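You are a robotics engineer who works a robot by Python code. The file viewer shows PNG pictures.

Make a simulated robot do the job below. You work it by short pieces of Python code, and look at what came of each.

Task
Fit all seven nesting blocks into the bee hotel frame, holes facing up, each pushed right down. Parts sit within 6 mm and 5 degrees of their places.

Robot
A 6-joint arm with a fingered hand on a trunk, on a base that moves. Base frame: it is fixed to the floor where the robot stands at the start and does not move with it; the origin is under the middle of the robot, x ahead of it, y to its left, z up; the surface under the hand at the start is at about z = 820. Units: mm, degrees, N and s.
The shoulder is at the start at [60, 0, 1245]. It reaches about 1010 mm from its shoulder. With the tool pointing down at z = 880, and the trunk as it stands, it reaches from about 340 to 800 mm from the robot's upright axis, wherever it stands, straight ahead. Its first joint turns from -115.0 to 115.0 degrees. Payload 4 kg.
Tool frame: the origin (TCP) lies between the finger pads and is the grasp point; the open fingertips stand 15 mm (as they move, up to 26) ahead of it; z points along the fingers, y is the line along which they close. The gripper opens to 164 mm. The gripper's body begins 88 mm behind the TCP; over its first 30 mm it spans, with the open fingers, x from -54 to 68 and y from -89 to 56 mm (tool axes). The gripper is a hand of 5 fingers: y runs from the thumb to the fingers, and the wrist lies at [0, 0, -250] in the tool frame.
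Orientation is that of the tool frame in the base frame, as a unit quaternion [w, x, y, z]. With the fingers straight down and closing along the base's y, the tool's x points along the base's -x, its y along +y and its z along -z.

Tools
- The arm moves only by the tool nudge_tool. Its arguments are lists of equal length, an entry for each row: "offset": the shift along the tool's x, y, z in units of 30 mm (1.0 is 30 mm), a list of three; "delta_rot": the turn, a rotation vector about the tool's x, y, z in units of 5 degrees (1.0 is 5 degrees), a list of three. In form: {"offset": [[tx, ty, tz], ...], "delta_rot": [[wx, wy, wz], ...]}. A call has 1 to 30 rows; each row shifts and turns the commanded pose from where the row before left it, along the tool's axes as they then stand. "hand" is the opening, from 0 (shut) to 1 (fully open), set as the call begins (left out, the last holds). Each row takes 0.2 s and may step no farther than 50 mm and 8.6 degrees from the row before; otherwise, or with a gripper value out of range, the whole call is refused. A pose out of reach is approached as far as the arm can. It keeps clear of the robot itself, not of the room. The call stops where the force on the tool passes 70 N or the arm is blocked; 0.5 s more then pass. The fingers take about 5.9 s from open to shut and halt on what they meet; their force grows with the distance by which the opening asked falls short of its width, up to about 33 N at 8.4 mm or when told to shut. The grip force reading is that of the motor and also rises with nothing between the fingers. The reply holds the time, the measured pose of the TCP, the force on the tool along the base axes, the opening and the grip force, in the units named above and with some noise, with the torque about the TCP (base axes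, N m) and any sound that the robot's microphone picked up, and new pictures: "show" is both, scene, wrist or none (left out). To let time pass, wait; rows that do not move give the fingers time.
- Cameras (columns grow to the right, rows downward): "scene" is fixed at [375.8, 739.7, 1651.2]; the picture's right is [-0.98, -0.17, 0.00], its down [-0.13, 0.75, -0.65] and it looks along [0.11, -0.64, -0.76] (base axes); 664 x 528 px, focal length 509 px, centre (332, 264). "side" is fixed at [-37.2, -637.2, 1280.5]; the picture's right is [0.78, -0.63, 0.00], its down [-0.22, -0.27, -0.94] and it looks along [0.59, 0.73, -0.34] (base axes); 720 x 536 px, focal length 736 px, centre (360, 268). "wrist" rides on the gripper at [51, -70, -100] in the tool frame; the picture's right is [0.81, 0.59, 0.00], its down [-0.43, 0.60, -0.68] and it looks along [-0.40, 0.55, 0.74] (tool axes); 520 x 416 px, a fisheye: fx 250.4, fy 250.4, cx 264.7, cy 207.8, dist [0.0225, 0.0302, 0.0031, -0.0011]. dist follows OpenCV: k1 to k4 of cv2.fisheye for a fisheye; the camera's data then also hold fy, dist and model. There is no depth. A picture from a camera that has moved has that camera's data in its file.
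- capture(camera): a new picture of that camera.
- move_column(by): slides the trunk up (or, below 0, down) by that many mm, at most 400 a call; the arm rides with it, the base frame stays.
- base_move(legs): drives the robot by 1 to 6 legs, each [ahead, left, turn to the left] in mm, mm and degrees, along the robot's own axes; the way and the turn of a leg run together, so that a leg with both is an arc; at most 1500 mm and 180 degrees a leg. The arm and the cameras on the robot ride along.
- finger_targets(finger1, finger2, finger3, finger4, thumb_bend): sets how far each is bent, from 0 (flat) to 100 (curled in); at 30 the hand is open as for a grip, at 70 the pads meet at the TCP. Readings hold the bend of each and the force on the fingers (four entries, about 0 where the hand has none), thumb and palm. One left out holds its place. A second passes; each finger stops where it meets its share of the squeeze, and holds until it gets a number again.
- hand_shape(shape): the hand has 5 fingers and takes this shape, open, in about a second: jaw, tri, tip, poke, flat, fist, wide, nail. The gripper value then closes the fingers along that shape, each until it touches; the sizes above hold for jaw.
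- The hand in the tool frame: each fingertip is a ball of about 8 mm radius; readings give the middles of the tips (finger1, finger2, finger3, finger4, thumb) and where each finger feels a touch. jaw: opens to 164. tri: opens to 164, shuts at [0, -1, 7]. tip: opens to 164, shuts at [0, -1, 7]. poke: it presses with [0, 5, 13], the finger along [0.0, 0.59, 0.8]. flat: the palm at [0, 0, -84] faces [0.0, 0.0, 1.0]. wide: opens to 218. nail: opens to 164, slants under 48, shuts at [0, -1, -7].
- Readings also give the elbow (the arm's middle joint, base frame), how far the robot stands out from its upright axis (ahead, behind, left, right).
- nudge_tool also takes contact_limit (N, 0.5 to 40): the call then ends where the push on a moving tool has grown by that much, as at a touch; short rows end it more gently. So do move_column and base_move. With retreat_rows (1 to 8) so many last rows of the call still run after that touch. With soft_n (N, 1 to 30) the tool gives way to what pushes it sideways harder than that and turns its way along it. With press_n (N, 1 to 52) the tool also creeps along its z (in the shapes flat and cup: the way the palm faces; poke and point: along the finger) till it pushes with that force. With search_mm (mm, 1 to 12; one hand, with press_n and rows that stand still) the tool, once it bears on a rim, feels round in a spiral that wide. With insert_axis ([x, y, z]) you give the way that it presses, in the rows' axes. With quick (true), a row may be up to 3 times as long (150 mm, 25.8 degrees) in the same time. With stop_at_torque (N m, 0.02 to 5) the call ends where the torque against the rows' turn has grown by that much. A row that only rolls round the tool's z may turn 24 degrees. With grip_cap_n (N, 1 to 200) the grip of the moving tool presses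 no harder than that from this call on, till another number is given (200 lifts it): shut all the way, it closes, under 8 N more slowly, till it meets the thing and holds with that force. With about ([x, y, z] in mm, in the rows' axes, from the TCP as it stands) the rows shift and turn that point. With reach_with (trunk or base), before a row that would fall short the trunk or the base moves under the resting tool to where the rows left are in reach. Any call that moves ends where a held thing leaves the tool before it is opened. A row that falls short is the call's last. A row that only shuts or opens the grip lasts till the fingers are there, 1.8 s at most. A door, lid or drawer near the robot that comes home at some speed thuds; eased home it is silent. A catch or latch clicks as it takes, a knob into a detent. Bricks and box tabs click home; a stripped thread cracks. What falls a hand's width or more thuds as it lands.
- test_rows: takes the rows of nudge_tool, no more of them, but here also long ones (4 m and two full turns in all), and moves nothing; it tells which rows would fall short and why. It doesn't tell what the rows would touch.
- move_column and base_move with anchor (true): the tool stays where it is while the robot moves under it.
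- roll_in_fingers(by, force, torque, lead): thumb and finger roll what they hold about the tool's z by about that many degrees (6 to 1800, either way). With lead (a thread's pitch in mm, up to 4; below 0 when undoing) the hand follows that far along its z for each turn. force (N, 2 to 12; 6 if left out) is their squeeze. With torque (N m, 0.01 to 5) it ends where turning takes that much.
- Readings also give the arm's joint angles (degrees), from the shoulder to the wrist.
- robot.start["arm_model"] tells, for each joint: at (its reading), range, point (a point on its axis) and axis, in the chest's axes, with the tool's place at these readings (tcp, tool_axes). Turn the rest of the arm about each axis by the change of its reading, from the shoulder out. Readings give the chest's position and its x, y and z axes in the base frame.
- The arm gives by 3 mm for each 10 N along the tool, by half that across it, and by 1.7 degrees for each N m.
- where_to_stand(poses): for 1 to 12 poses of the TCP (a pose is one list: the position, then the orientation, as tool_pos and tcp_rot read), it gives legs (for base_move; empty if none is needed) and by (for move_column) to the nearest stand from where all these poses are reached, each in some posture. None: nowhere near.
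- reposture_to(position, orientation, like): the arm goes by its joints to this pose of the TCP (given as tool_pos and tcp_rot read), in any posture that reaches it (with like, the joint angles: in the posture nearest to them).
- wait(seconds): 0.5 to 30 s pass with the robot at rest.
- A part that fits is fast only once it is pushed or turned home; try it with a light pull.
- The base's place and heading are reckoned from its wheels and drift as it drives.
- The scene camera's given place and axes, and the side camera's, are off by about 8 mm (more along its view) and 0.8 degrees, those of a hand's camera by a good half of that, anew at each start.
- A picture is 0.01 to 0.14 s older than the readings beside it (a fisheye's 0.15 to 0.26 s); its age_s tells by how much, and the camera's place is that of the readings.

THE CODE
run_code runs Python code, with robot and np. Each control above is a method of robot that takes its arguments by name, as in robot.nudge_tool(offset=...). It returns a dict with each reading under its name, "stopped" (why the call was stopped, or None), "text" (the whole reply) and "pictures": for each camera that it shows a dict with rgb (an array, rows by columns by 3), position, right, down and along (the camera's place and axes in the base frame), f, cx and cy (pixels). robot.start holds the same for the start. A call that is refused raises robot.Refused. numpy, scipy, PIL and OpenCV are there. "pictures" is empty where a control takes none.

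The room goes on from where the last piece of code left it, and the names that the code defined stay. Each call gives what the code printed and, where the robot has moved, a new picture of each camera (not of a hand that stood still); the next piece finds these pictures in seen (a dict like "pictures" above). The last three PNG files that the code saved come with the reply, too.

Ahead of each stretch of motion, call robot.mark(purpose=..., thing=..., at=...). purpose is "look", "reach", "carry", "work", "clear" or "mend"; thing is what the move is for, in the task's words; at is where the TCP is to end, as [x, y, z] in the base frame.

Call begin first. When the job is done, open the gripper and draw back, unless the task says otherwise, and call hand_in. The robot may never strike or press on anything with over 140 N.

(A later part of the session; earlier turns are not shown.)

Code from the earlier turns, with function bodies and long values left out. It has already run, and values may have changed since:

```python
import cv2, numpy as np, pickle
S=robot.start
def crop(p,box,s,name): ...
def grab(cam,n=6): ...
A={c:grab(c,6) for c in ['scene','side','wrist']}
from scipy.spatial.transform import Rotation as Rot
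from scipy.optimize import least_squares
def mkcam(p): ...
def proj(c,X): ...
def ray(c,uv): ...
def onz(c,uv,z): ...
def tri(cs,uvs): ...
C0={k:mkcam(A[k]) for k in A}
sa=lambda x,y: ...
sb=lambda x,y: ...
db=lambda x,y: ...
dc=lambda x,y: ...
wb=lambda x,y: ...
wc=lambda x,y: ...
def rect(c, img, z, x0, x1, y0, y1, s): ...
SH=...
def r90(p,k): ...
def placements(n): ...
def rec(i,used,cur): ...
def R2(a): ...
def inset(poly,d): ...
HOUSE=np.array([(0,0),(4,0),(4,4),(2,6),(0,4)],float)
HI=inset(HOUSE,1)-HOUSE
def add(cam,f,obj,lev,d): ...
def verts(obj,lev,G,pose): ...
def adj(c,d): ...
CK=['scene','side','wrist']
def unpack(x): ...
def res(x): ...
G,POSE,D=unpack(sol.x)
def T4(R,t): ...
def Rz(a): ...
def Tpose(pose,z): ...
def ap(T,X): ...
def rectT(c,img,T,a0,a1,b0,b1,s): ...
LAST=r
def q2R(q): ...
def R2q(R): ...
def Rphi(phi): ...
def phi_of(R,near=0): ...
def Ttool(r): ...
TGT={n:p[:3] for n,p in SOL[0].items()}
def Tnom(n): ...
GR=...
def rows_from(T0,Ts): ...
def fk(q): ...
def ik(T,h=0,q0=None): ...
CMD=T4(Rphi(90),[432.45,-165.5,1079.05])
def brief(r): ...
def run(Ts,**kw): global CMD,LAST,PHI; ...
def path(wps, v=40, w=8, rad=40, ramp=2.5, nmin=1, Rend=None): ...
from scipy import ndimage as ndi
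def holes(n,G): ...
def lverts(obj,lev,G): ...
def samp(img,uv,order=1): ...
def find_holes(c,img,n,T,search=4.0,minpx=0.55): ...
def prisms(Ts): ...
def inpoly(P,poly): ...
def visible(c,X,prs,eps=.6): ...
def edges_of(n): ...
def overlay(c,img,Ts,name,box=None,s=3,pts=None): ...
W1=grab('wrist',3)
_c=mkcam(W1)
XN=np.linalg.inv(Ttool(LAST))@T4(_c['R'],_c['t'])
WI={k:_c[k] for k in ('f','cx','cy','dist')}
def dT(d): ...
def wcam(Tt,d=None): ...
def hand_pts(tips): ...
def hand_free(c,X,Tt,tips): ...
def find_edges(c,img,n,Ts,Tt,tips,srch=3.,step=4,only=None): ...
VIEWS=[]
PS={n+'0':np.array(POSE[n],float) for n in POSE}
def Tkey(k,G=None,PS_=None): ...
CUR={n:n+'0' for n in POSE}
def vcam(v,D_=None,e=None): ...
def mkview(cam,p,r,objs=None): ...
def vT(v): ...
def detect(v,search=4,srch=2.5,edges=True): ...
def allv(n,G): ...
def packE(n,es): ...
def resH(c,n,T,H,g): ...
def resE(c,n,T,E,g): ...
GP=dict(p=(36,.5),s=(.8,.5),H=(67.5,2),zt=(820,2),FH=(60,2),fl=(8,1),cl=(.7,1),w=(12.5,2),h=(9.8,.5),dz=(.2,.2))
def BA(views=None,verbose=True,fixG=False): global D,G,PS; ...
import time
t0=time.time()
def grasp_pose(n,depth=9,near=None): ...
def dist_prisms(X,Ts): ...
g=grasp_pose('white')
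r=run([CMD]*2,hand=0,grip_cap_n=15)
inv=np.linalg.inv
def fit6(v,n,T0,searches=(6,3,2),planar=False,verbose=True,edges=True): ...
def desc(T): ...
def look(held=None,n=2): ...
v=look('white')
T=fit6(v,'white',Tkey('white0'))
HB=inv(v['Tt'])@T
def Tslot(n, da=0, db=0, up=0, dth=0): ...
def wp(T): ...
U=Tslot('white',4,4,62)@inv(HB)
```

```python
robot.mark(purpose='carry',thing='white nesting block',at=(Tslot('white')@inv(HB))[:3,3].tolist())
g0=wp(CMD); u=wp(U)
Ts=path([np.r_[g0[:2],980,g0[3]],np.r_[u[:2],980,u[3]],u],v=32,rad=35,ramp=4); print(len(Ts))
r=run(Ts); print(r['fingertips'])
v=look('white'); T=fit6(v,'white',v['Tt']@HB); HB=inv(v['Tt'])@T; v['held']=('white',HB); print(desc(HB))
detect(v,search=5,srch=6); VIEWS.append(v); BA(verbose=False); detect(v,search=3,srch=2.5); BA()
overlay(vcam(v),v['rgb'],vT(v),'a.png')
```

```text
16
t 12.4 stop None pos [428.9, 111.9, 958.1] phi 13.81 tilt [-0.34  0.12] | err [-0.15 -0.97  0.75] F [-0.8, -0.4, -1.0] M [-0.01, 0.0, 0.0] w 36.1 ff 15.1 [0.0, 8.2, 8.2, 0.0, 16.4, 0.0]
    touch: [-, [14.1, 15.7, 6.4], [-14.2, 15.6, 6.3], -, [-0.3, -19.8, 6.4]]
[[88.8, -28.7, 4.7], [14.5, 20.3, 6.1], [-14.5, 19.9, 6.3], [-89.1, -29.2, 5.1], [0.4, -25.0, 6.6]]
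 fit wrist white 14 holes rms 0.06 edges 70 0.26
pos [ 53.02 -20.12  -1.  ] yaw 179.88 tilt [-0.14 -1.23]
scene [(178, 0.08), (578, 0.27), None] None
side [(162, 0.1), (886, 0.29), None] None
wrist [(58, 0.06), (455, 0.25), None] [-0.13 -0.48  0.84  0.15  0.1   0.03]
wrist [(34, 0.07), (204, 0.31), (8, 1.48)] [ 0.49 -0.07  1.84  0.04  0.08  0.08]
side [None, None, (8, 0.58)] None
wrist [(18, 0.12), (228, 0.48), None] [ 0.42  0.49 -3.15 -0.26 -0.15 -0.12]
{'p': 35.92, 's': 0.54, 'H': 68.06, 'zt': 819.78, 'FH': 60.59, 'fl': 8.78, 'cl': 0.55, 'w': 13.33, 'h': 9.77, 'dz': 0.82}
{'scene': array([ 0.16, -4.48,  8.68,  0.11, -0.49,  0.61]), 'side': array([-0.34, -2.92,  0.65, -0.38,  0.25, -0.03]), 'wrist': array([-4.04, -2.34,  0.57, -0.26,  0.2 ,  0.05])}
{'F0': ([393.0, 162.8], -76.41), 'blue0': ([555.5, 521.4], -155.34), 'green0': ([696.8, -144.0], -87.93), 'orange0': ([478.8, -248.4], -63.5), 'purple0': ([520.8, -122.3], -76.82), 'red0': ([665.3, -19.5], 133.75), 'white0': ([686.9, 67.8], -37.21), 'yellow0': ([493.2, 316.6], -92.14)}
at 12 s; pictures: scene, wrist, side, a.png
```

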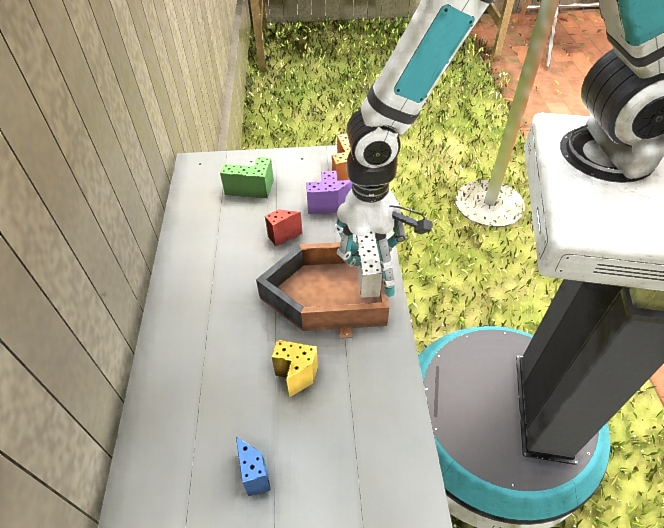

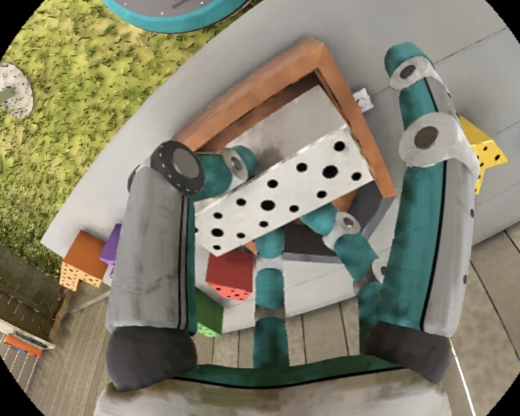

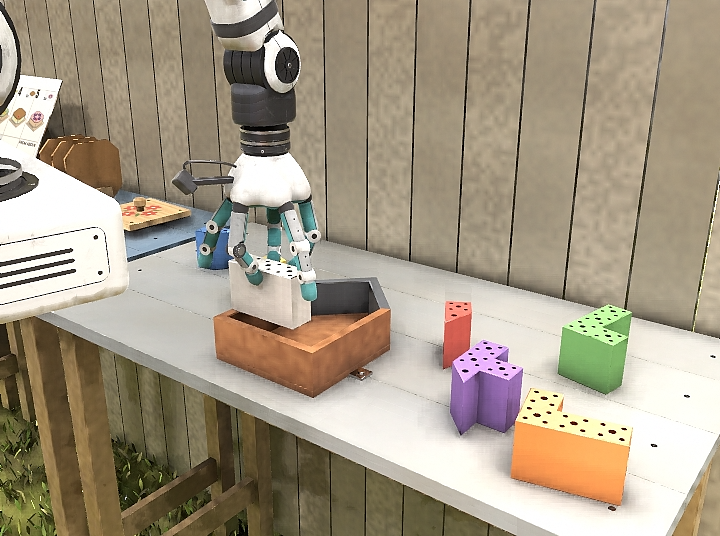

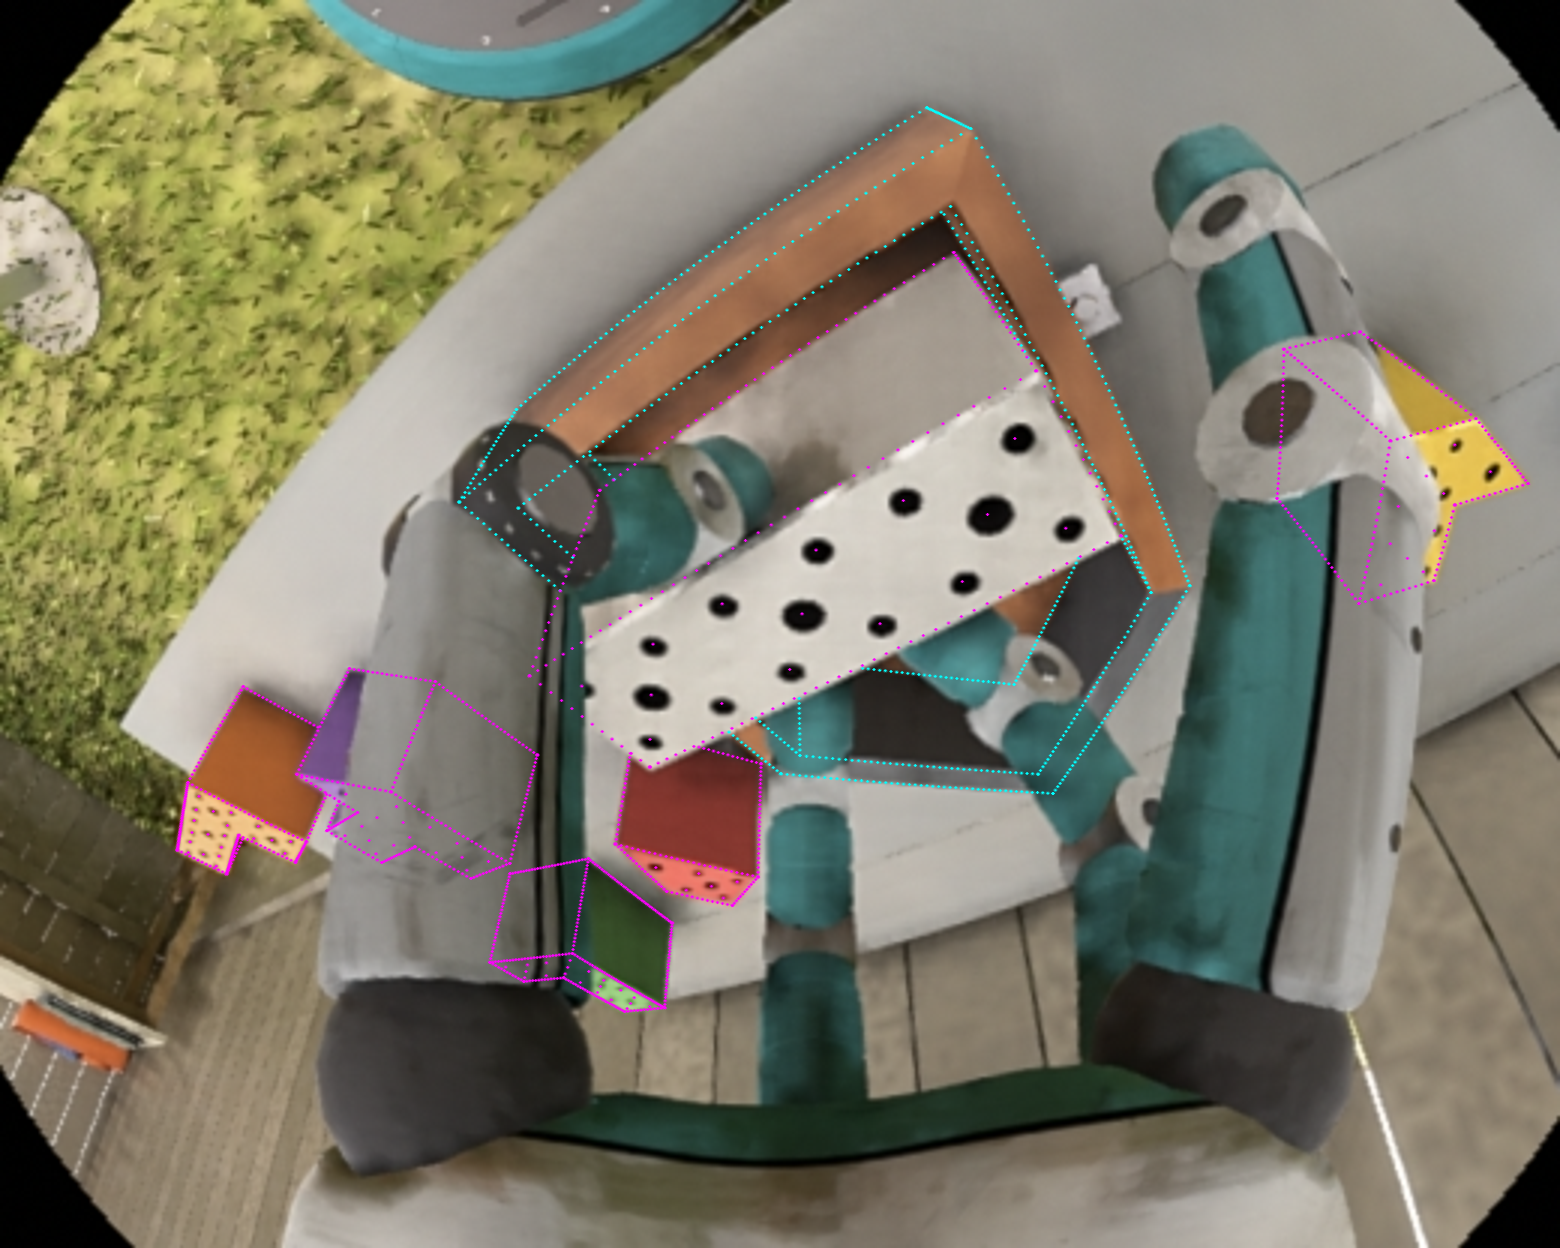

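```python
crop(v['rgb'],(230,25,410,215),6,'a.png')
c=vcam(v); E=v['E']['F']; rr=resE(c,'F',Tkey('F0'),E,G)
lv=('ot','it','ob','ib')
def edge_report(v):
    c=vcam(v); E=v['E']['F']; rr=resE(c,'F',Tkey('F0'),E,G)
    print(v['cam'],[(lv[a//5]+str(a%5)+lv[b//5]+str(b%5),int(((E[0]==a)&(E[1]==b)).sum()),round(float(np.median(rr[(E[0]==a)&(E[1]==b)])),2)) for a,b in sorted(set(zip(E[0],E[1])))])
for vv in VIEWS:
    if 'F' in vv['E']: edge_report(vv)
Tw=fit6(v,'white',v['Tt']@dT(v['e'])@HB); print(desc(inv(Tslot('white'))@Tw))
for cam in ('scene','side'):
    vv=mkview(cam,grab(cam,3),LAST,v['objs']); T=fit6(vv,'white',Tw,searches=(5,3,2))
    if T is not None: print(desc(inv(Tslot('white'))@T))
    Ts=vT(vv); Ts['white']=Tw
    overlay(vcam(vv),vv['rgb'],Ts,'b.png' if cam=='scene' else 'c.png',box=(290,215,410,335) if cam=='scene' else (200,240,400,400),s=8 if cam=='scene' else 6)
```

```text
scene [('ot0ot1', 17, 0.08), ('ot0ob0', 4, -0.14), ('ot1ot2', 19, -0.12), ('ot2ot3', 11, -0.03), ('ot3ot4', 14, -0.12), ('ot3ob3', 4, 0.11), ('ot4ot0', 22, -0.02), ('ot4ob4', 3, -0.18), ('it0it1', 14, -0.25), ('it1it2', 17, -0.19), ('it2it3', 11, 0.55), ('it2ib2', 4, -0.19), ('it3it4', 11, -0.14), ('it4it0', 19, -0.04), ('ob3ob4', 13, 0.05), ('ob4ob0', 21, 0.01), ('ib0ib1', 5, 0.07), ('ib1ib2', 17, 0.05), ('ib2ib3', 8, 0.09)]
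side [('ot0ot1', 26, 0.36), ('ot0ob0', 10, 0.1), ('ot1ot2', 22, 0.19), ('ot1ob1', 7, 0.04), ('ot2ot3', 8, -0.11), ('ot2ob2', 10, -0.04), ('ot3ot4', 20, -0.09), ('ot4ot0', 22, -0.24), ('it0it1', 22, -0.18), ('it1it2', 18, -0.31), ('it2it3', 7, 0.44), ('it3it4', 17, 0.6), ('it4it0', 19, 0.81), ('it4ib4', 8, 0.11), ('ob0ob1', 26, -0.14), ('ob1ob2', 21, -0.16), ('ib3ib4', 16, -0.08), ('ib4ib0', 9, -0.12)]
wrist [('ot0ot1', 5, 0.1), ('ot1ot2', 22, 0.05), ('ot1ob1', 3, -0.15), ('ot2ot3', 8, -0.03), ('ot2ob2', 5, 0.02), ('ot3ot4', 12, -0.05), ('ot4ot0', 14, -0.21), ('it0it1', 12, -0.25), ('it1it2', 19, -0.23), ('it2it3', 7, 0.21), ('it3it4', 6, -0.18), ('it4it0', 14, 0.27), ('it4ib4', 4, 0.1), ('ob0ob1', 17, -0.04), ('ob1ob2', 18, 0.04), ('ib2ib3', 3, 0.22), ('ib3ib4', 11, 0.02), ('ib4ib0', 11, -0.05)]
wrist [('ot2ot3', 5, 0.32), ('ot3ob3', 8, 0.11), ('ob2ob3', 11, -0.03)]
wrist [('ot0ot1', 9, 0.33), ('ot0ob0', 3, 0.11), ('ot1ot2', 3, -0.48), ('ot2ot3', 10, -0.15), ('ot3ot4', 6, -0.47), ('ot4ot0', 26, -0.24), ('it0it1', 17, -1.1), ('it2it3', 9, 0.93), ('it3it4', 7, -0.74), ('it4it0', 24, 0.91), ('it4ib4', 5, 0.36), ('ob0ob1', 21, 0.25), ('ib2ib3', 2, 0.58), ('ib3ib4', 6, -0.09), ('ib4ib0', 11, 0.32)]
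 fit wrist white 14 holes rms 0.06 edges 70 0.25
pos [ 4.23  2.78 66.62] yaw 0.55 tilt [ 0.12 -1.32]
 fit scene white 14 holes rms 0.09 edges 25 0.38
pos [ 5.92  1.16 59.9 ] yaw 0.57 tilt [-0.29 -0.48]
 fit side white 2 holes rms 0.13 edges 38 0.53
pos [ 20.75 -13.62  74.2 ] yaw -1.34 tilt [-1.84  0.99]
at 12 s; pictures: a.png, b.png, c.png
```

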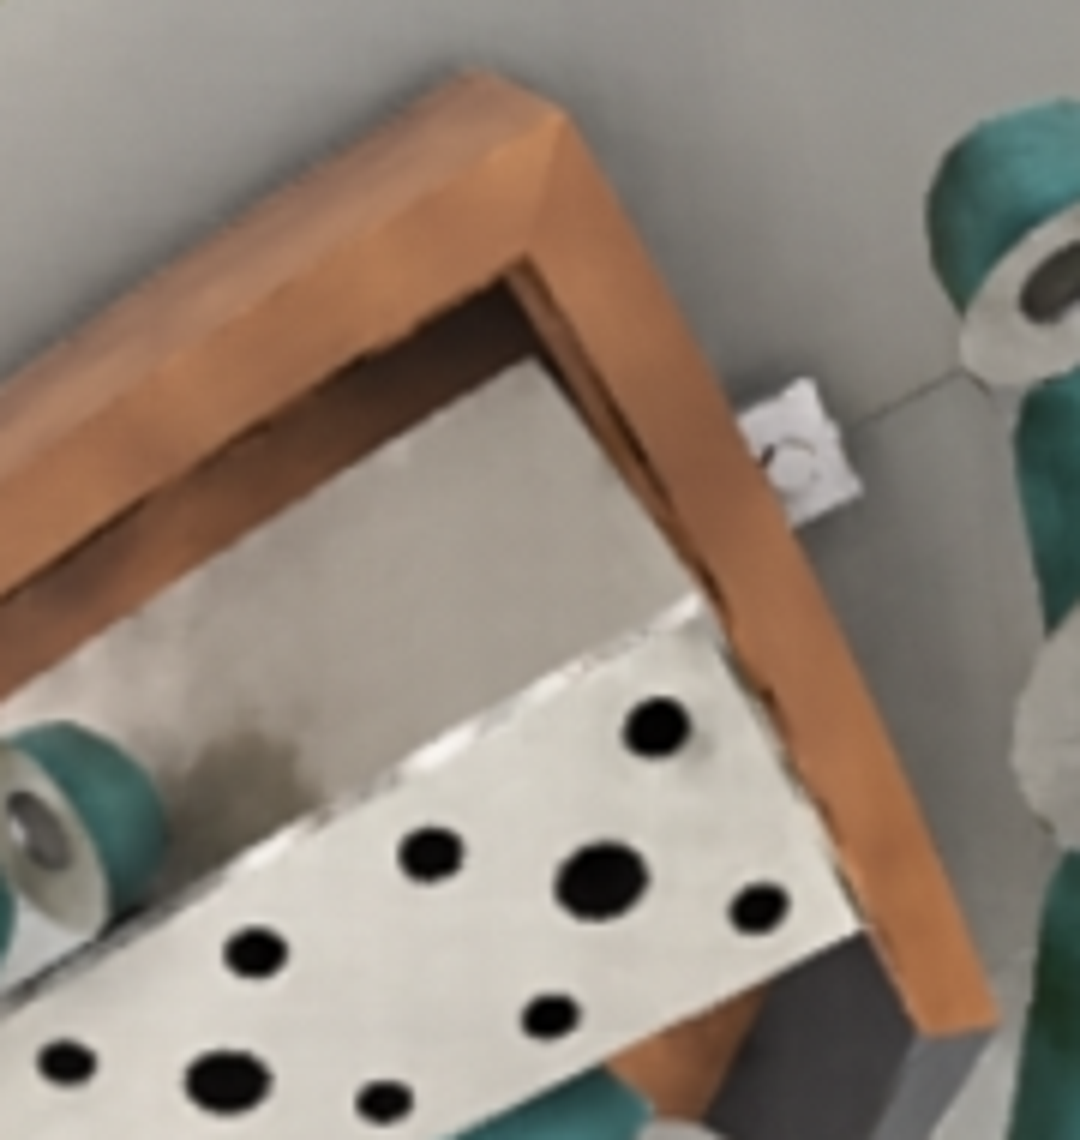

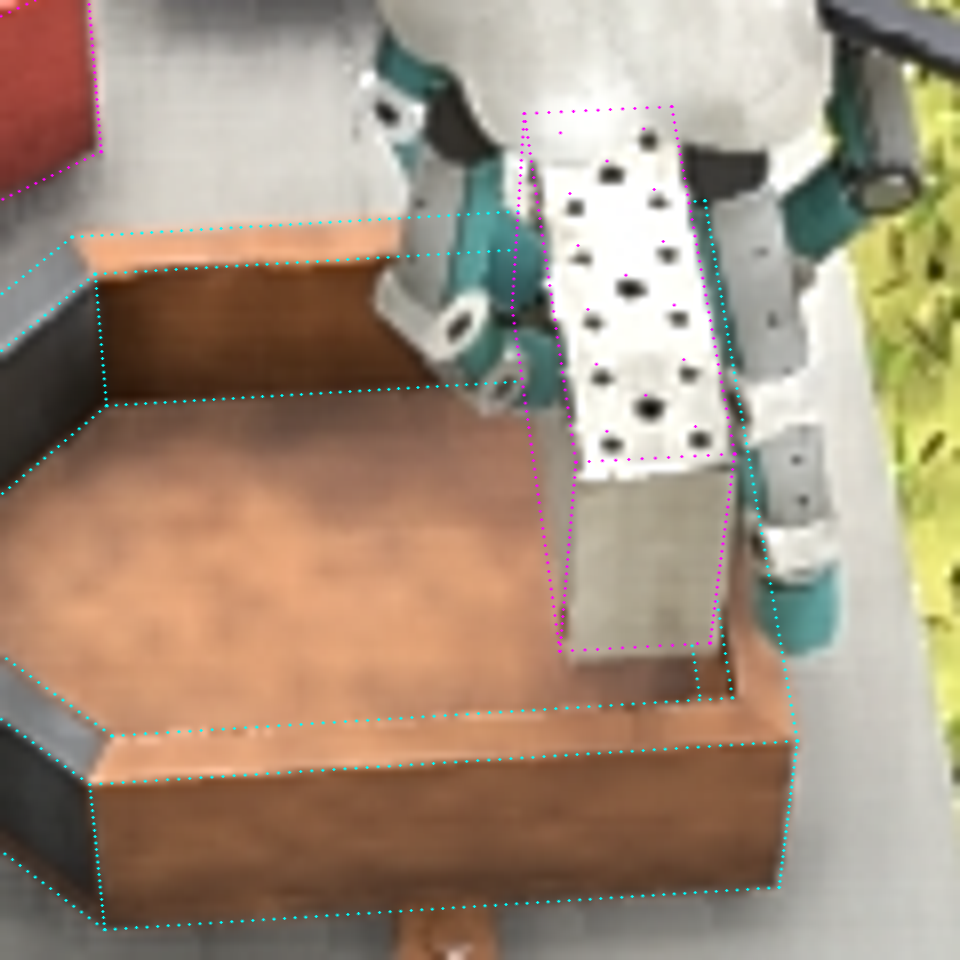

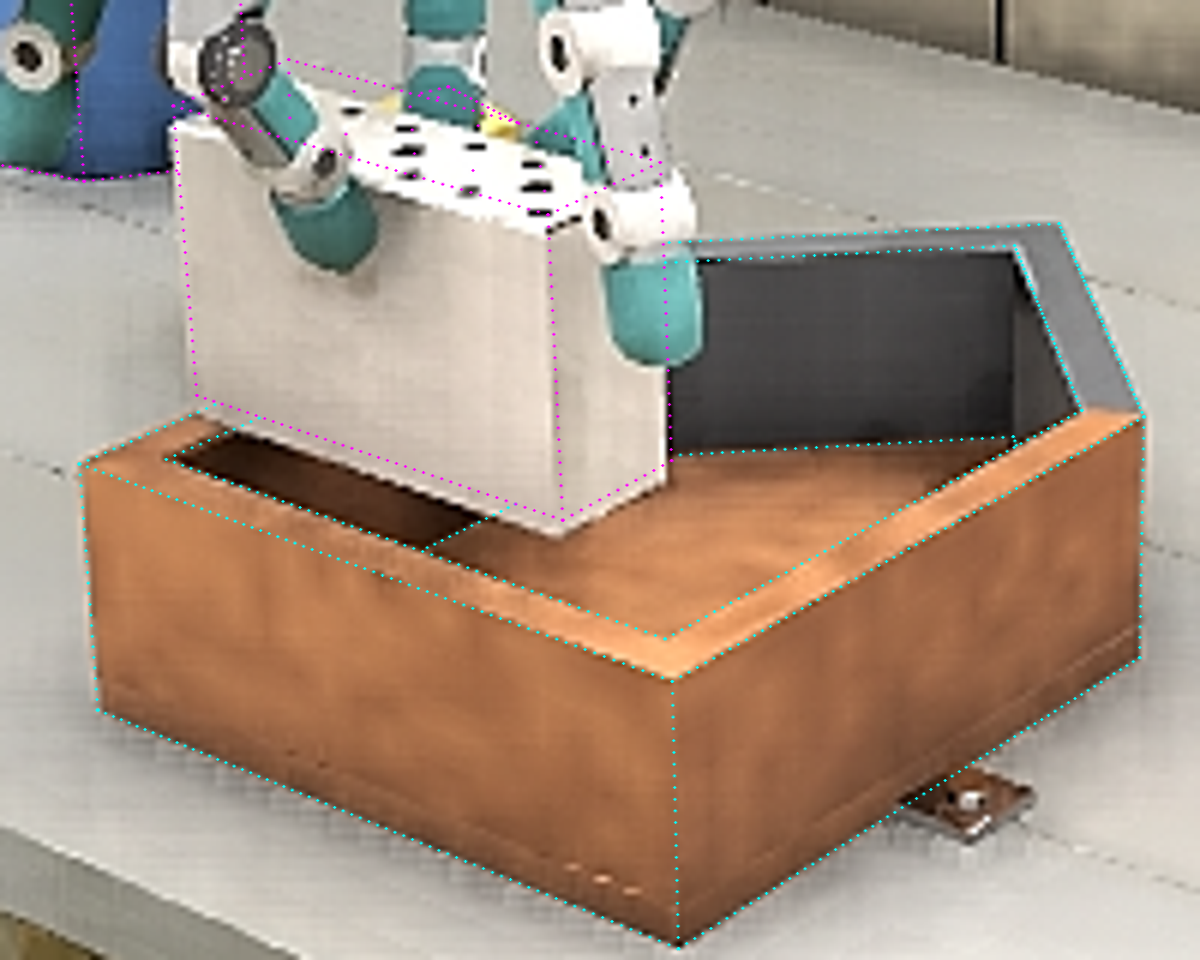

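```python
VIEWS.pop()
G['ch']=1.; GP['ch']=(1,2)
def lverts(obj,lev,G):
    if obj=='F':
        L=HOUSE*G['p']-HI*(G['cl']+(G['w'] if lev[0]=='o' else 0)); z=(0 if lev[0]=='o' else -G['ch']) if lev[1]=='t' else (G['fl'] if lev[0]=='i' else 0)-G['FH']
    else:
        L=SH[obj]['o']*G['p']+SH[obj]['oi']*G['s']; z=0 if lev=='t' else -G['H']
    return np.c_[L,np.full(len(L),z)]
def prisms(Ts):
    out=[]
    for n,T in Ts.items():
        if n=='F':
            o=lverts('F','ot',G)[:,:2];i_=lverts('F','it',G)[:,:2]
            for k in range(5): out.append((T,np.array([o[k],o[(k+1)%5],i_[(k+1)%5],i_[k]]),-G['FH'],-G['ch']))
        else: out.append((T,lverts(n,'t',G)[:,:2],-G['H'],0))
    return out
LAST=robot.wait(seconds=.5); brief(LAST); print(LAST['fingertips'])
v=look('white'); T=fit6(v,'white',v['Tt']@HB); HB=inv(v['Tt'])@T; v['held']=('white',HB)
detect(v,search=5,srch=6); VIEWS.append(v); BA(verbose=False); detect(v,search=3,srch=2.5); BA(); edge_report(v)
Tw=fit6(v,'white',v['Tt']@dT(v['e'])@HB); print(desc(inv(Tslot('white'))@Tw))
for cam in ('scene','side'):
    vv=mkview(cam,grab(cam,3),LAST,v['objs']); T=fit6(vv,'white',Tw,searches=(5,3,2))
    if T is not None: print(desc(inv(Tslot('white'))@T))
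    Ts=vT(vv); Ts['white']=Tw
    overlay(vcam(vv),vv['rgb'],Ts,'b.png' if cam=='scene' else 'c.png',box=(290,215,410,335) if cam=='scene' else (200,240,400,400),s=8 if cam=='scene' else 6)
```

```text
t 12.9 stop None pos [429.0, 111.9, 958.5] phi 13.97 tilt [-0.32 -0.04] | err [-0.05 -0.97  1.15] F [-0.5, 0.9, -1.8] M [0.0, 0.01, -0.04] w 36.2 ff 14.9 [0.0, 8.3, 8.7, 0.0, 17.0, 0.1]
    mean force: [0.21, -0.06, -1.18]
    touch: [-, [14.2, 14.1, 5.6], [-15.3, 13.9, 5.6], -, [-0.4, -21.1, 5.8]]
[[88.8, -28.7, 4.7], [14.5, 20.3, 6.1], [-15.7, 20.4, 6.0], [-89.1, -29.2, 5.1], [0.4, -25.7, 6.2]]
 fit wrist white 14 holes rms 0.05 edges 73 0.32
scene [(178, 0.08), (578, 0.29), None] None
side [(162, 0.09), (886, 0.24), None] None
wrist [(58, 0.06), (455, 0.23), None] [-0.27 -0.21 -0.3   0.01 -0.02 -0.04]
wrist [(34, 0.07), (204, 0.29), (8, 1.07)] [ 0.53  0.05  0.46 -0.03  0.01  0.03]
side [None, None, (8, 0.54)] None
wrist [(14, 0.15), (207, 0.38), None] [ 0.19  0.05 -0.32 -0.01  0.04  0.03]
{'p': 35.86, 's': 0.54, 'H': 67.96, 'zt': 820.47, 'FH': 60.84, 'fl': 8.89, 'cl': 0.42, 'w': 13.5, 'h': 9.76, 'dz': 0.82, 'ch': 1.11}
{'scene': array([-0.78, -4.87,  9.71,  0.12, -0.47,  0.62]), 'side': array([-0.13, -3.25,  2.08, -0.37,  0.26, -0.03]), 'wrist': array([-4.14, -2.5 ,  1.53, -0.1 ,  0.13,  0.12])}
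{'F0': ([393.7, 162.6], -76.39), 'blue0': ([556.1, 520.7], -155.37), 'green0': ([696.9, -143.9], -87.94), 'orange0': ([479.2, -248.1], -63.5), 'purple0': ([521.2, -122.1], -76.84), 'red0': ([665.5, -19.6], 133.74), 'white0': ([687.2, 67.7], -37.26), 'yellow0': ([493.8, 316.2], -92.15)}
wrist [('ot0ot1', 8, 0.59), ('ot0ob0', 4, 0.05), ('ot1ot2', 3, -0.32), ('ot2ot3', 10, 0.08), ('ot3ot4', 5, -0.21), ('ot4ot0', 27, -0.22), ('it0it1', 16, -0.91), ('it2it3', 10, 0.27), ('it3it4', 7, -1.74), ('it4it0', 16, 0.77), ('it4ib4', 5, -0.23), ('ob0ob1', 17, 0.14), ('ib2ib3', 3, 0.03), ('ib3ib4', 7, -0.24), ('ib4ib0', 7, 1.11)]
 fit wrist white 14 holes rms 0.05 edges 73 0.31
pos [ 4.39  1.93 62.82] yaw 0.43 tilt [ 0.21 -0.62]
 fit scene white 14 holes rms 0.09 edges 24 0.31
pos [ 3.82  2.   62.  ] yaw 0.27 tilt [-0.28 -0.92]
 fit side white 9 holes rms 0.11 edges 56 0.34
pos [ 1.57  4.68 60.56] yaw 0.32 tilt [ 0.09 -0.97]
at 13 s; pictures: scene, wrist, side, b.png, c.png
```

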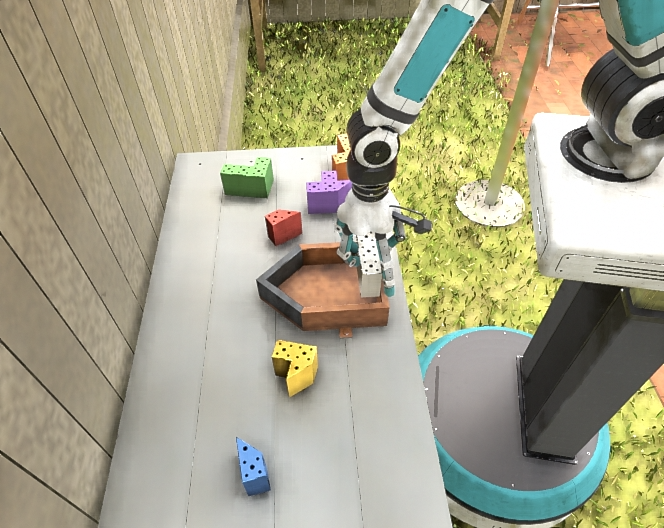

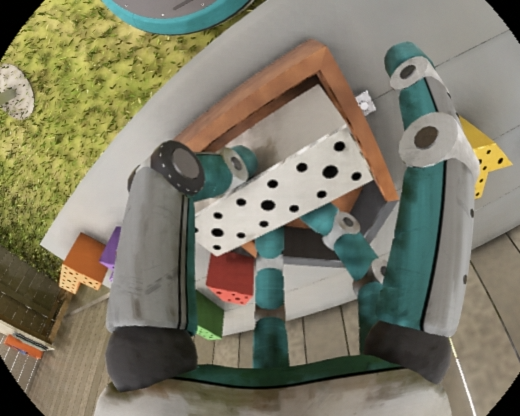

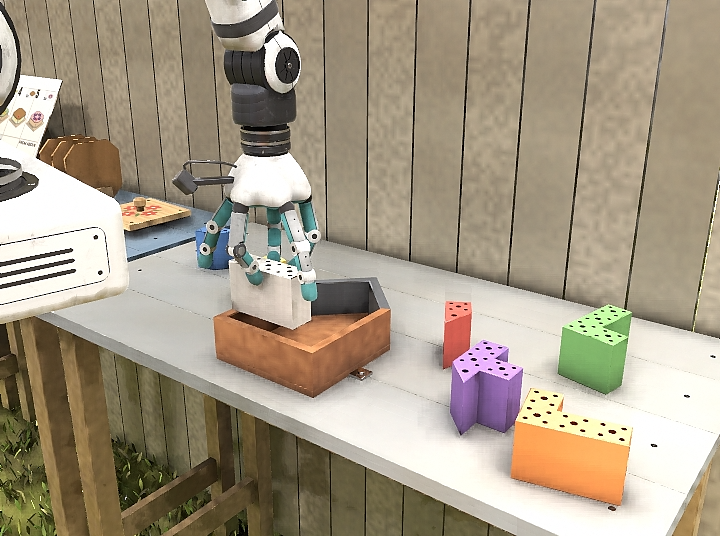

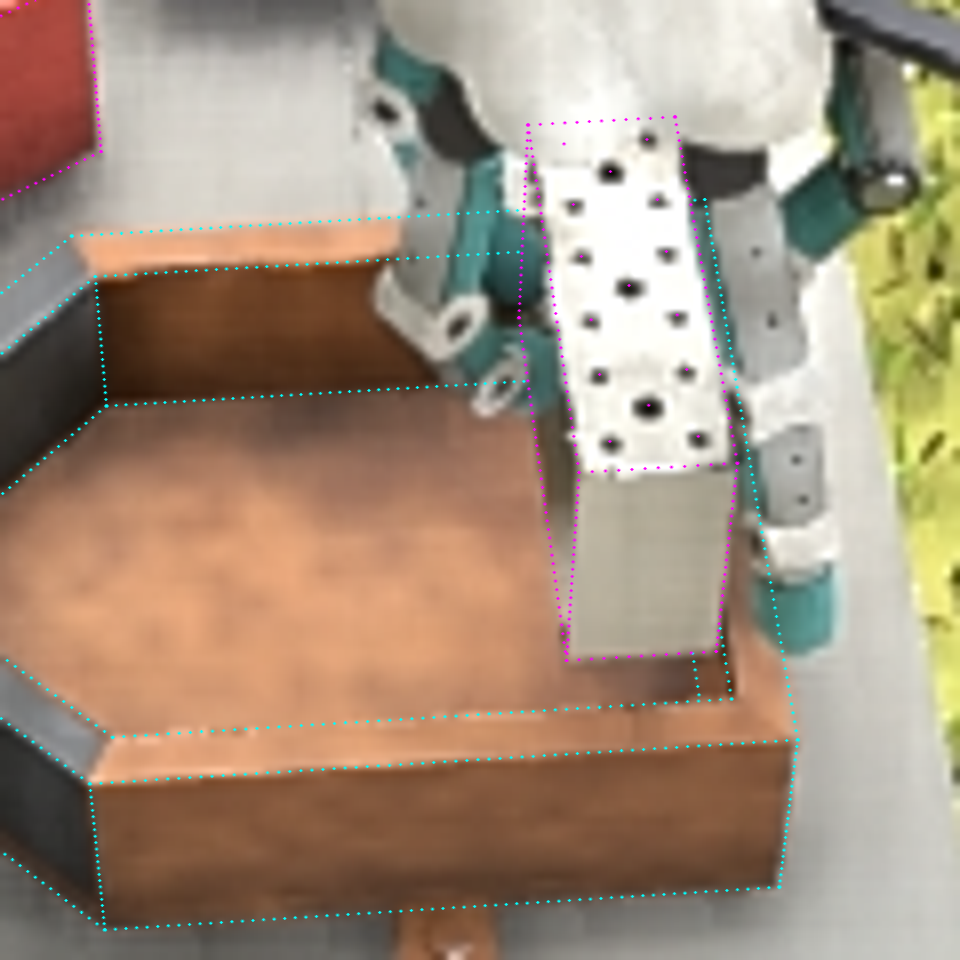

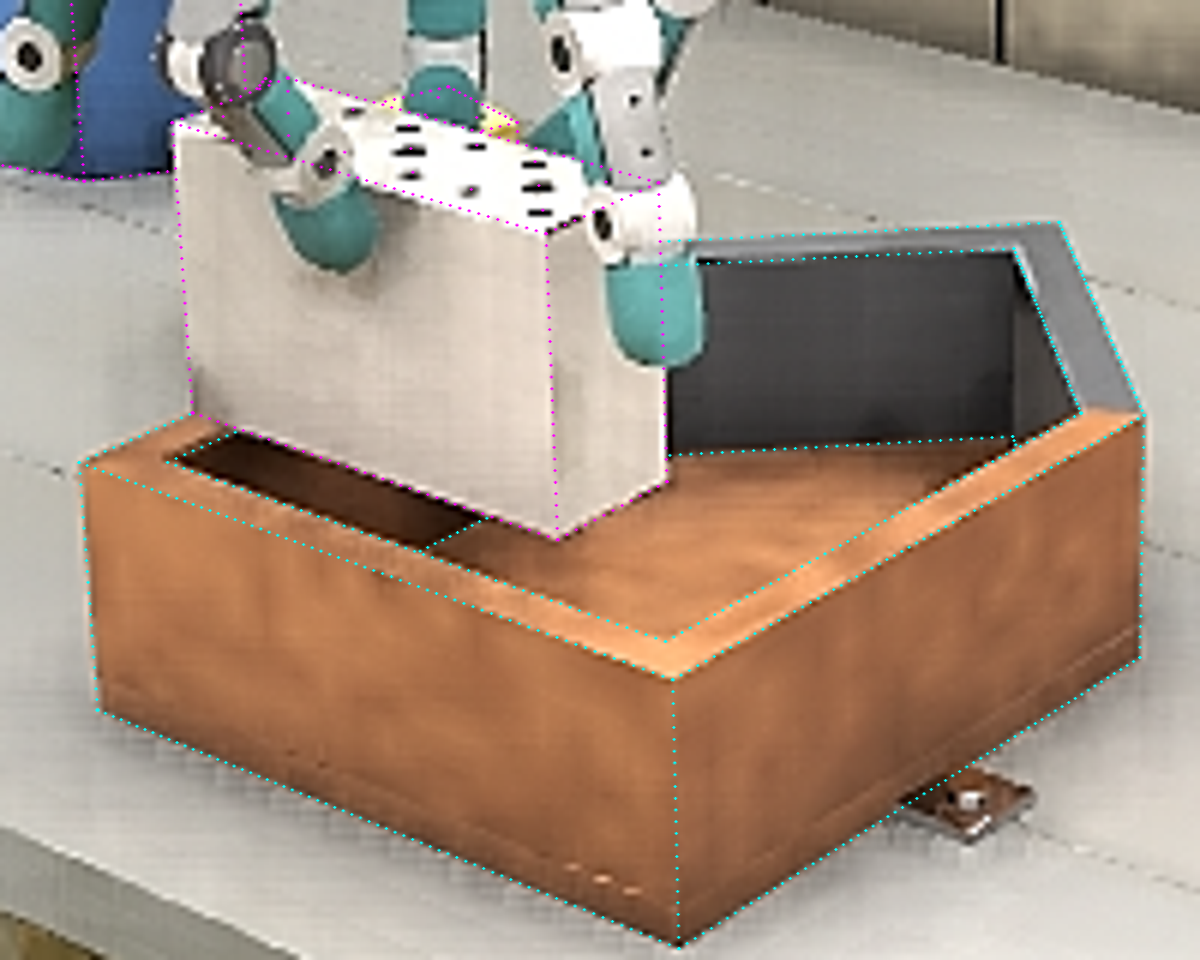

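```python
from scipy.spatial.transform import Slerp
def lin(Us,v=15,ramp=2.5,still=0):
    # straight pieces through full poses, eased
    Us=[CMD]+list(Us); s=np.r_[0,np.cumsum([np.linalg.norm(b[:3,3]-a[:3,3])+1e-3 for a,b in zip(Us[:-1],Us[1:])])]
    n=1
    while True:
        k=np.arange(n); wt=np.minimum(1,np.minimum(k+1,n-k)/ramp)
        if wt.sum()*v>=s[-1]: break
        n+=1
    u=np.minimum(np.cumsum(wt)/wt.sum(),1)*s[-1]; sl=Slerp(s,Rot.from_matrix([U[:3,:3] for U in Us]))
    out=[T4(sl(x).as_matrix(),[np.interp(x,s,[U[j,3] for U in Us]) for j in range(3)]) for x in u]
    return out+[out[-1]]*still
def rel(n,T):
    cen=holes(n,G)[0].mean(0)*[1,1,0]; F=inv(Tkey('F0')); a=F@T; b=F@Tslot(n); d=ap(a,cen)[0]-ap(b,cen)[0]; R=a[:3,:3]@b[:3,:3].T
    return '%s: top da %.2f db %.2f up %.2f yaw %.2f tilt %s bottom %s'%(n,*d,np.degrees(np.arctan2(R[1,0],R[0,0])),np.degrees(R[:2,2]),d[:2]-G['H']*R[:2,2])
def locate(v):
    # refine the view's own pose against the known, resting things
    for sr in (4,2.5):
        detect(v,search=sr,srch=sr); Ts=vT(v)
        def f(e):
            c=vcam(v,None,e); r=np.concatenate([resH(c,n,Ts[n],H,G)/.25 for n,H in v['H'].items()]+[resE(c,n,Ts[n],E,G)/.8 for n,E in v['E'].items()])
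            return np.r_[np.sign(r)*np.sqrt(2*np.log1p(r*r/2)),e/np.array([.7,.7,.7,.12,.12,.12])]
        v['e']=least_squares(f,v['e']).x
    c=vcam(v); print(' view e',v['e'],{n:(len(H[0]),round(float(np.sqrt((resH(c,n,Ts[n],H,G)**2).mean())),2)) for n,H in v['H'].items()},{n:len(E[0]) for n,E in v['E'].items()})
def held(n,pic=False):
    global HB,Tw,v
    v=look(n); T=fit6(v,n,v['Tt']@HB); HB=inv(v['Tt'])@T; v['held']=(n,HB); locate(v); Tw=v['Tt']@dT(v['e'])@HB
    print(' in hand',desc(HB)); print(rel(n,Tw))
    if pic: overlay(vcam(v),v['rgb'],vT(v),'a.png',box=(100,0,460,330),s=4)
def aim(n,*a,**k): return Tslot(n,*a,**k)@inv(Tw)@CMD
r=run(lin([aim('white',3.5,2.5,52),aim('white',1.2,1.2,5)],v=14,still=2)); held('white',True)
```

```text
t 14.5 stop None pos [425.5, 115.7, 900.2] phi 13.40 tilt [-0.19 -0.43] | err [-1.72  0.16  0.71] F [0.3, -0.2, -1.4] M [-0.01, 0.0, 0.01] w 36.8 ff 15.0 [0.0, 8.8, 8.6, 0.0, 17.5, 0.0]
    mean force: [0.4, -0.14, -1.43]
    touch: [-, [15.5, 14.8, 6.2], [-15.7, 14.0, 6.6], -, [0.1, -21.0, 5.5]]
 fit wrist white 14 holes rms 0.05 edges 49 0.55
 view e [-0.32  1.44 -0.56  0.02 -0.22 -0.02] {'yellow': (3, 0.15), 'red': (1, 0.18)} {'F': 138, 'green': 3, 'orange': 43, 'purple': 10, 'yellow': 5, 'red': 13}
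 in hand pos [ 53.12 -20.41  -1.3 ] yaw -179.86 tilt [-0.08 -0.88]
white: top da 0.26 db 0.76 up 4.95 yaw -0.33 tilt [-0.51 -0.58] bottom [0.87 1.44]
at 15 s; pictures: scene, wrist, side, a.png
```

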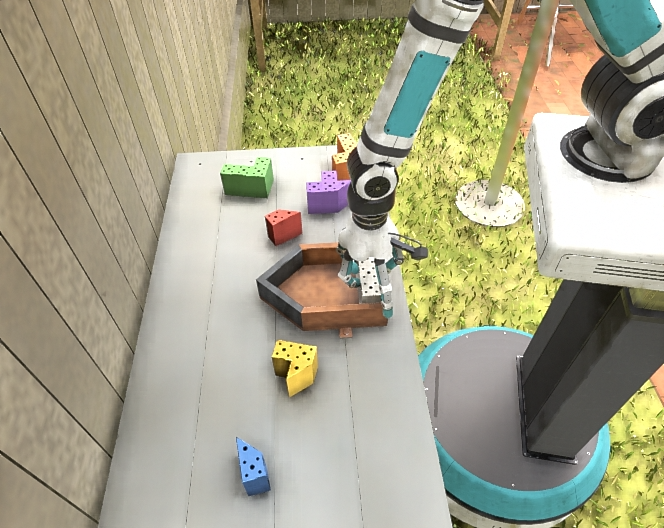

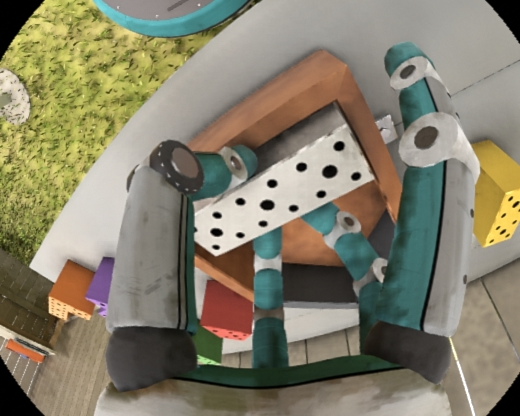

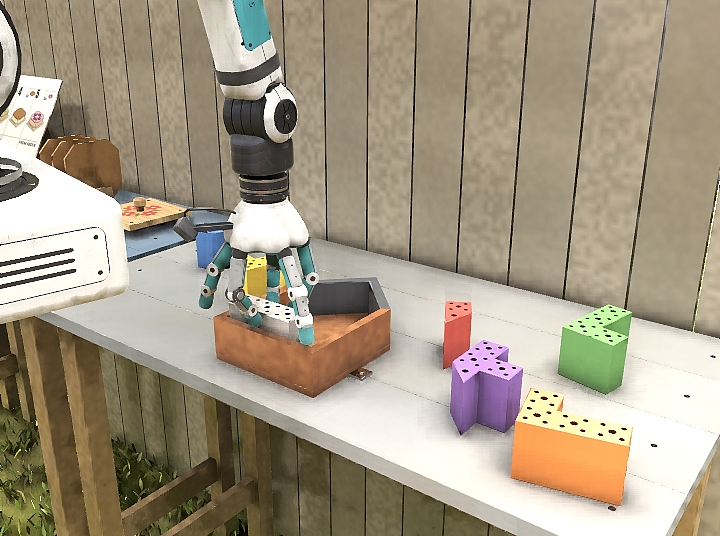

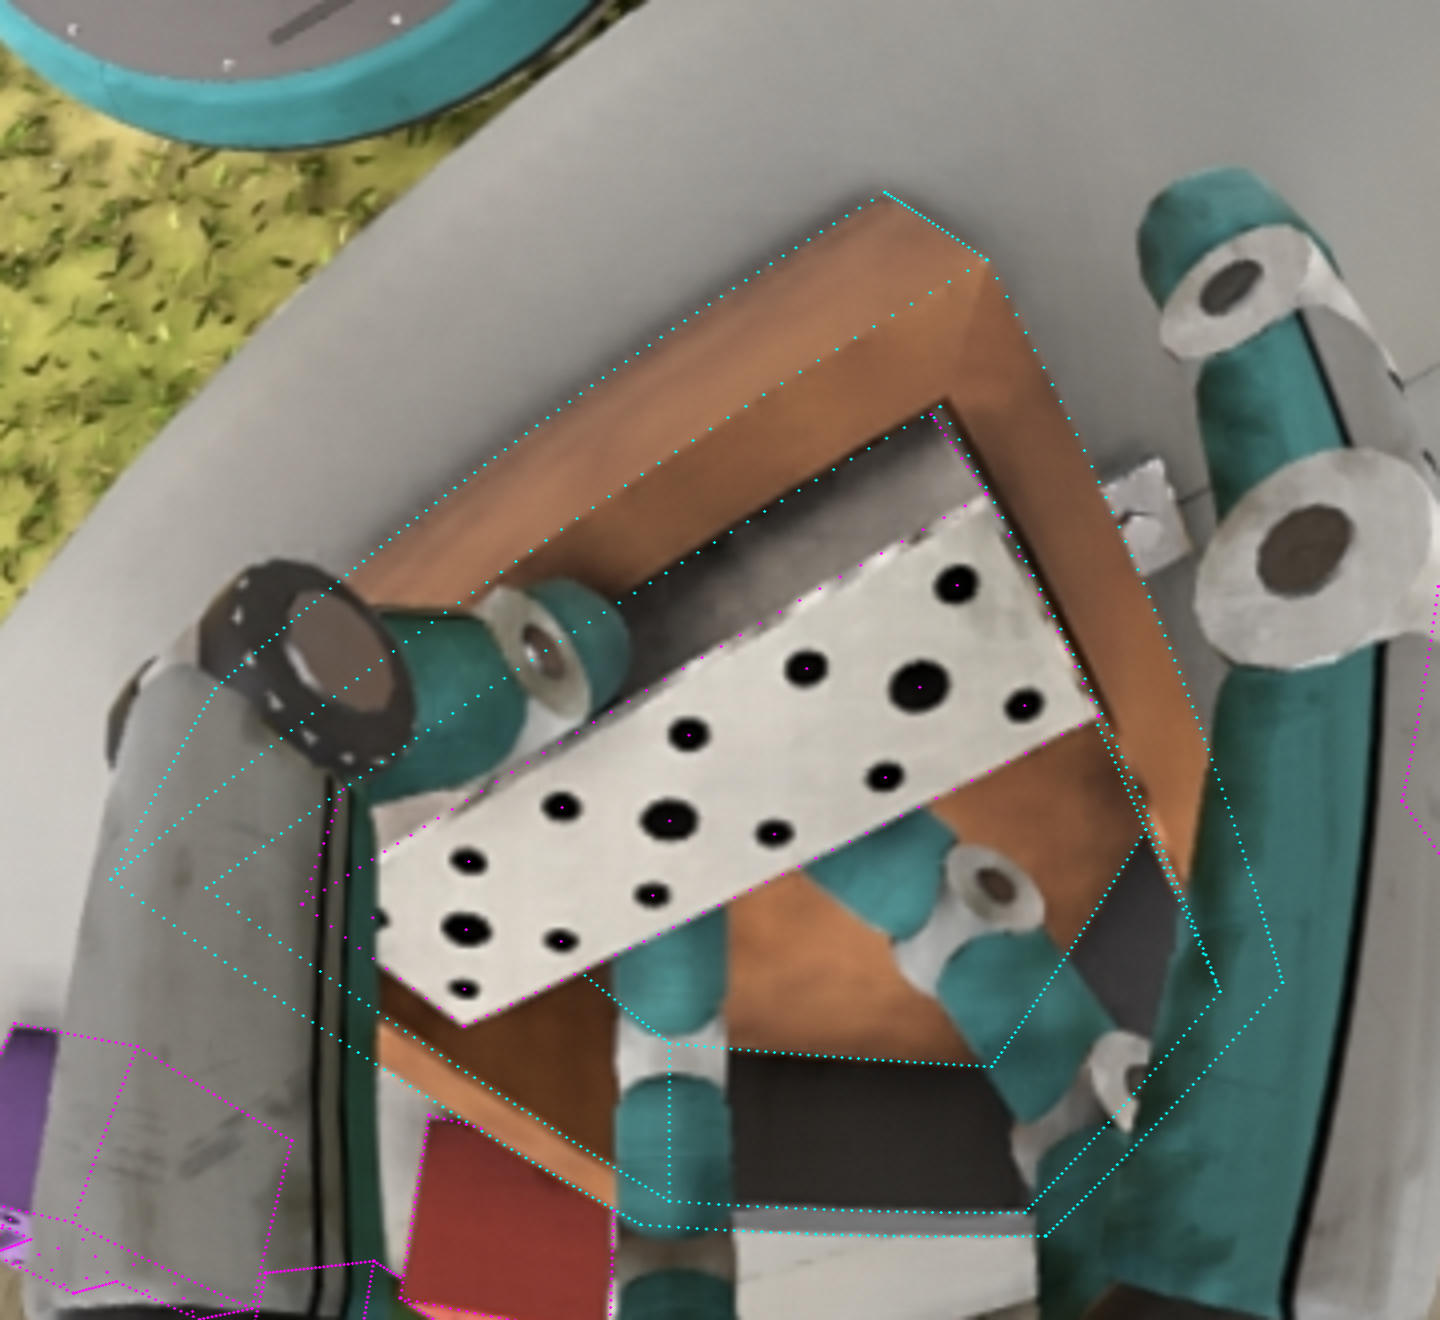

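```python
VIEWS.append(v)
r=run([aim('white',-.6,-.4,3.5),aim('white',-1.2,-1.2,2),aim('white',-1.2,-1.2,.5),aim('white',-1.2,-1.2,-1),aim('white',-1.2,-1.2,-2.5)]+[aim('white',-1.2,-1.2,-2.5)]*2,contact_limit=8); held('white',True)
```

```text
t 16.2 stop stopped in row 6: the force on the tool changed by as much as was asked; the commanded pose now lies on the row's line, as far along as the tool got pos [425.0, 117.1, 897.1] phi 13.81 tilt [-1.31  0.01] | err [0.07 0.57 5.08] F [0.2, 2.2, 0.6] M [0.0, 0.01, -0.05] w 37.4 ff 14.8 [0.0, 9.6, 8.9, 0.0, 20.2, 0.1]
    touch: [-, [15.3, 15.0, 5.6], [-16.0, 13.3, 6.2], -, [-0.2, -21.3, 6.9]]
 fit wrist white 14 holes rms 0.06 edges 45 0.34
 view e [-0.92  0.1   0.05 -0.08 -0.12 -0.1 ] {'orange': (1, 0.1), 'yellow': (3, 0.11), 'red': (2, 0.07)} {'F': 111, 'orange': 46, 'purple': 16, 'yellow': 6, 'red': 8}
 in hand pos [ 53.12 -19.98  -1.37] yaw -179.69 tilt [-0.12 -0.87]
white: top da -0.54 db -0.44 up 1.29 yaw -0.01 tilt [0.31 0.32] bottom [-0.91 -0.81]
at 16 s; pictures: scene, wrist, side, a.png
```

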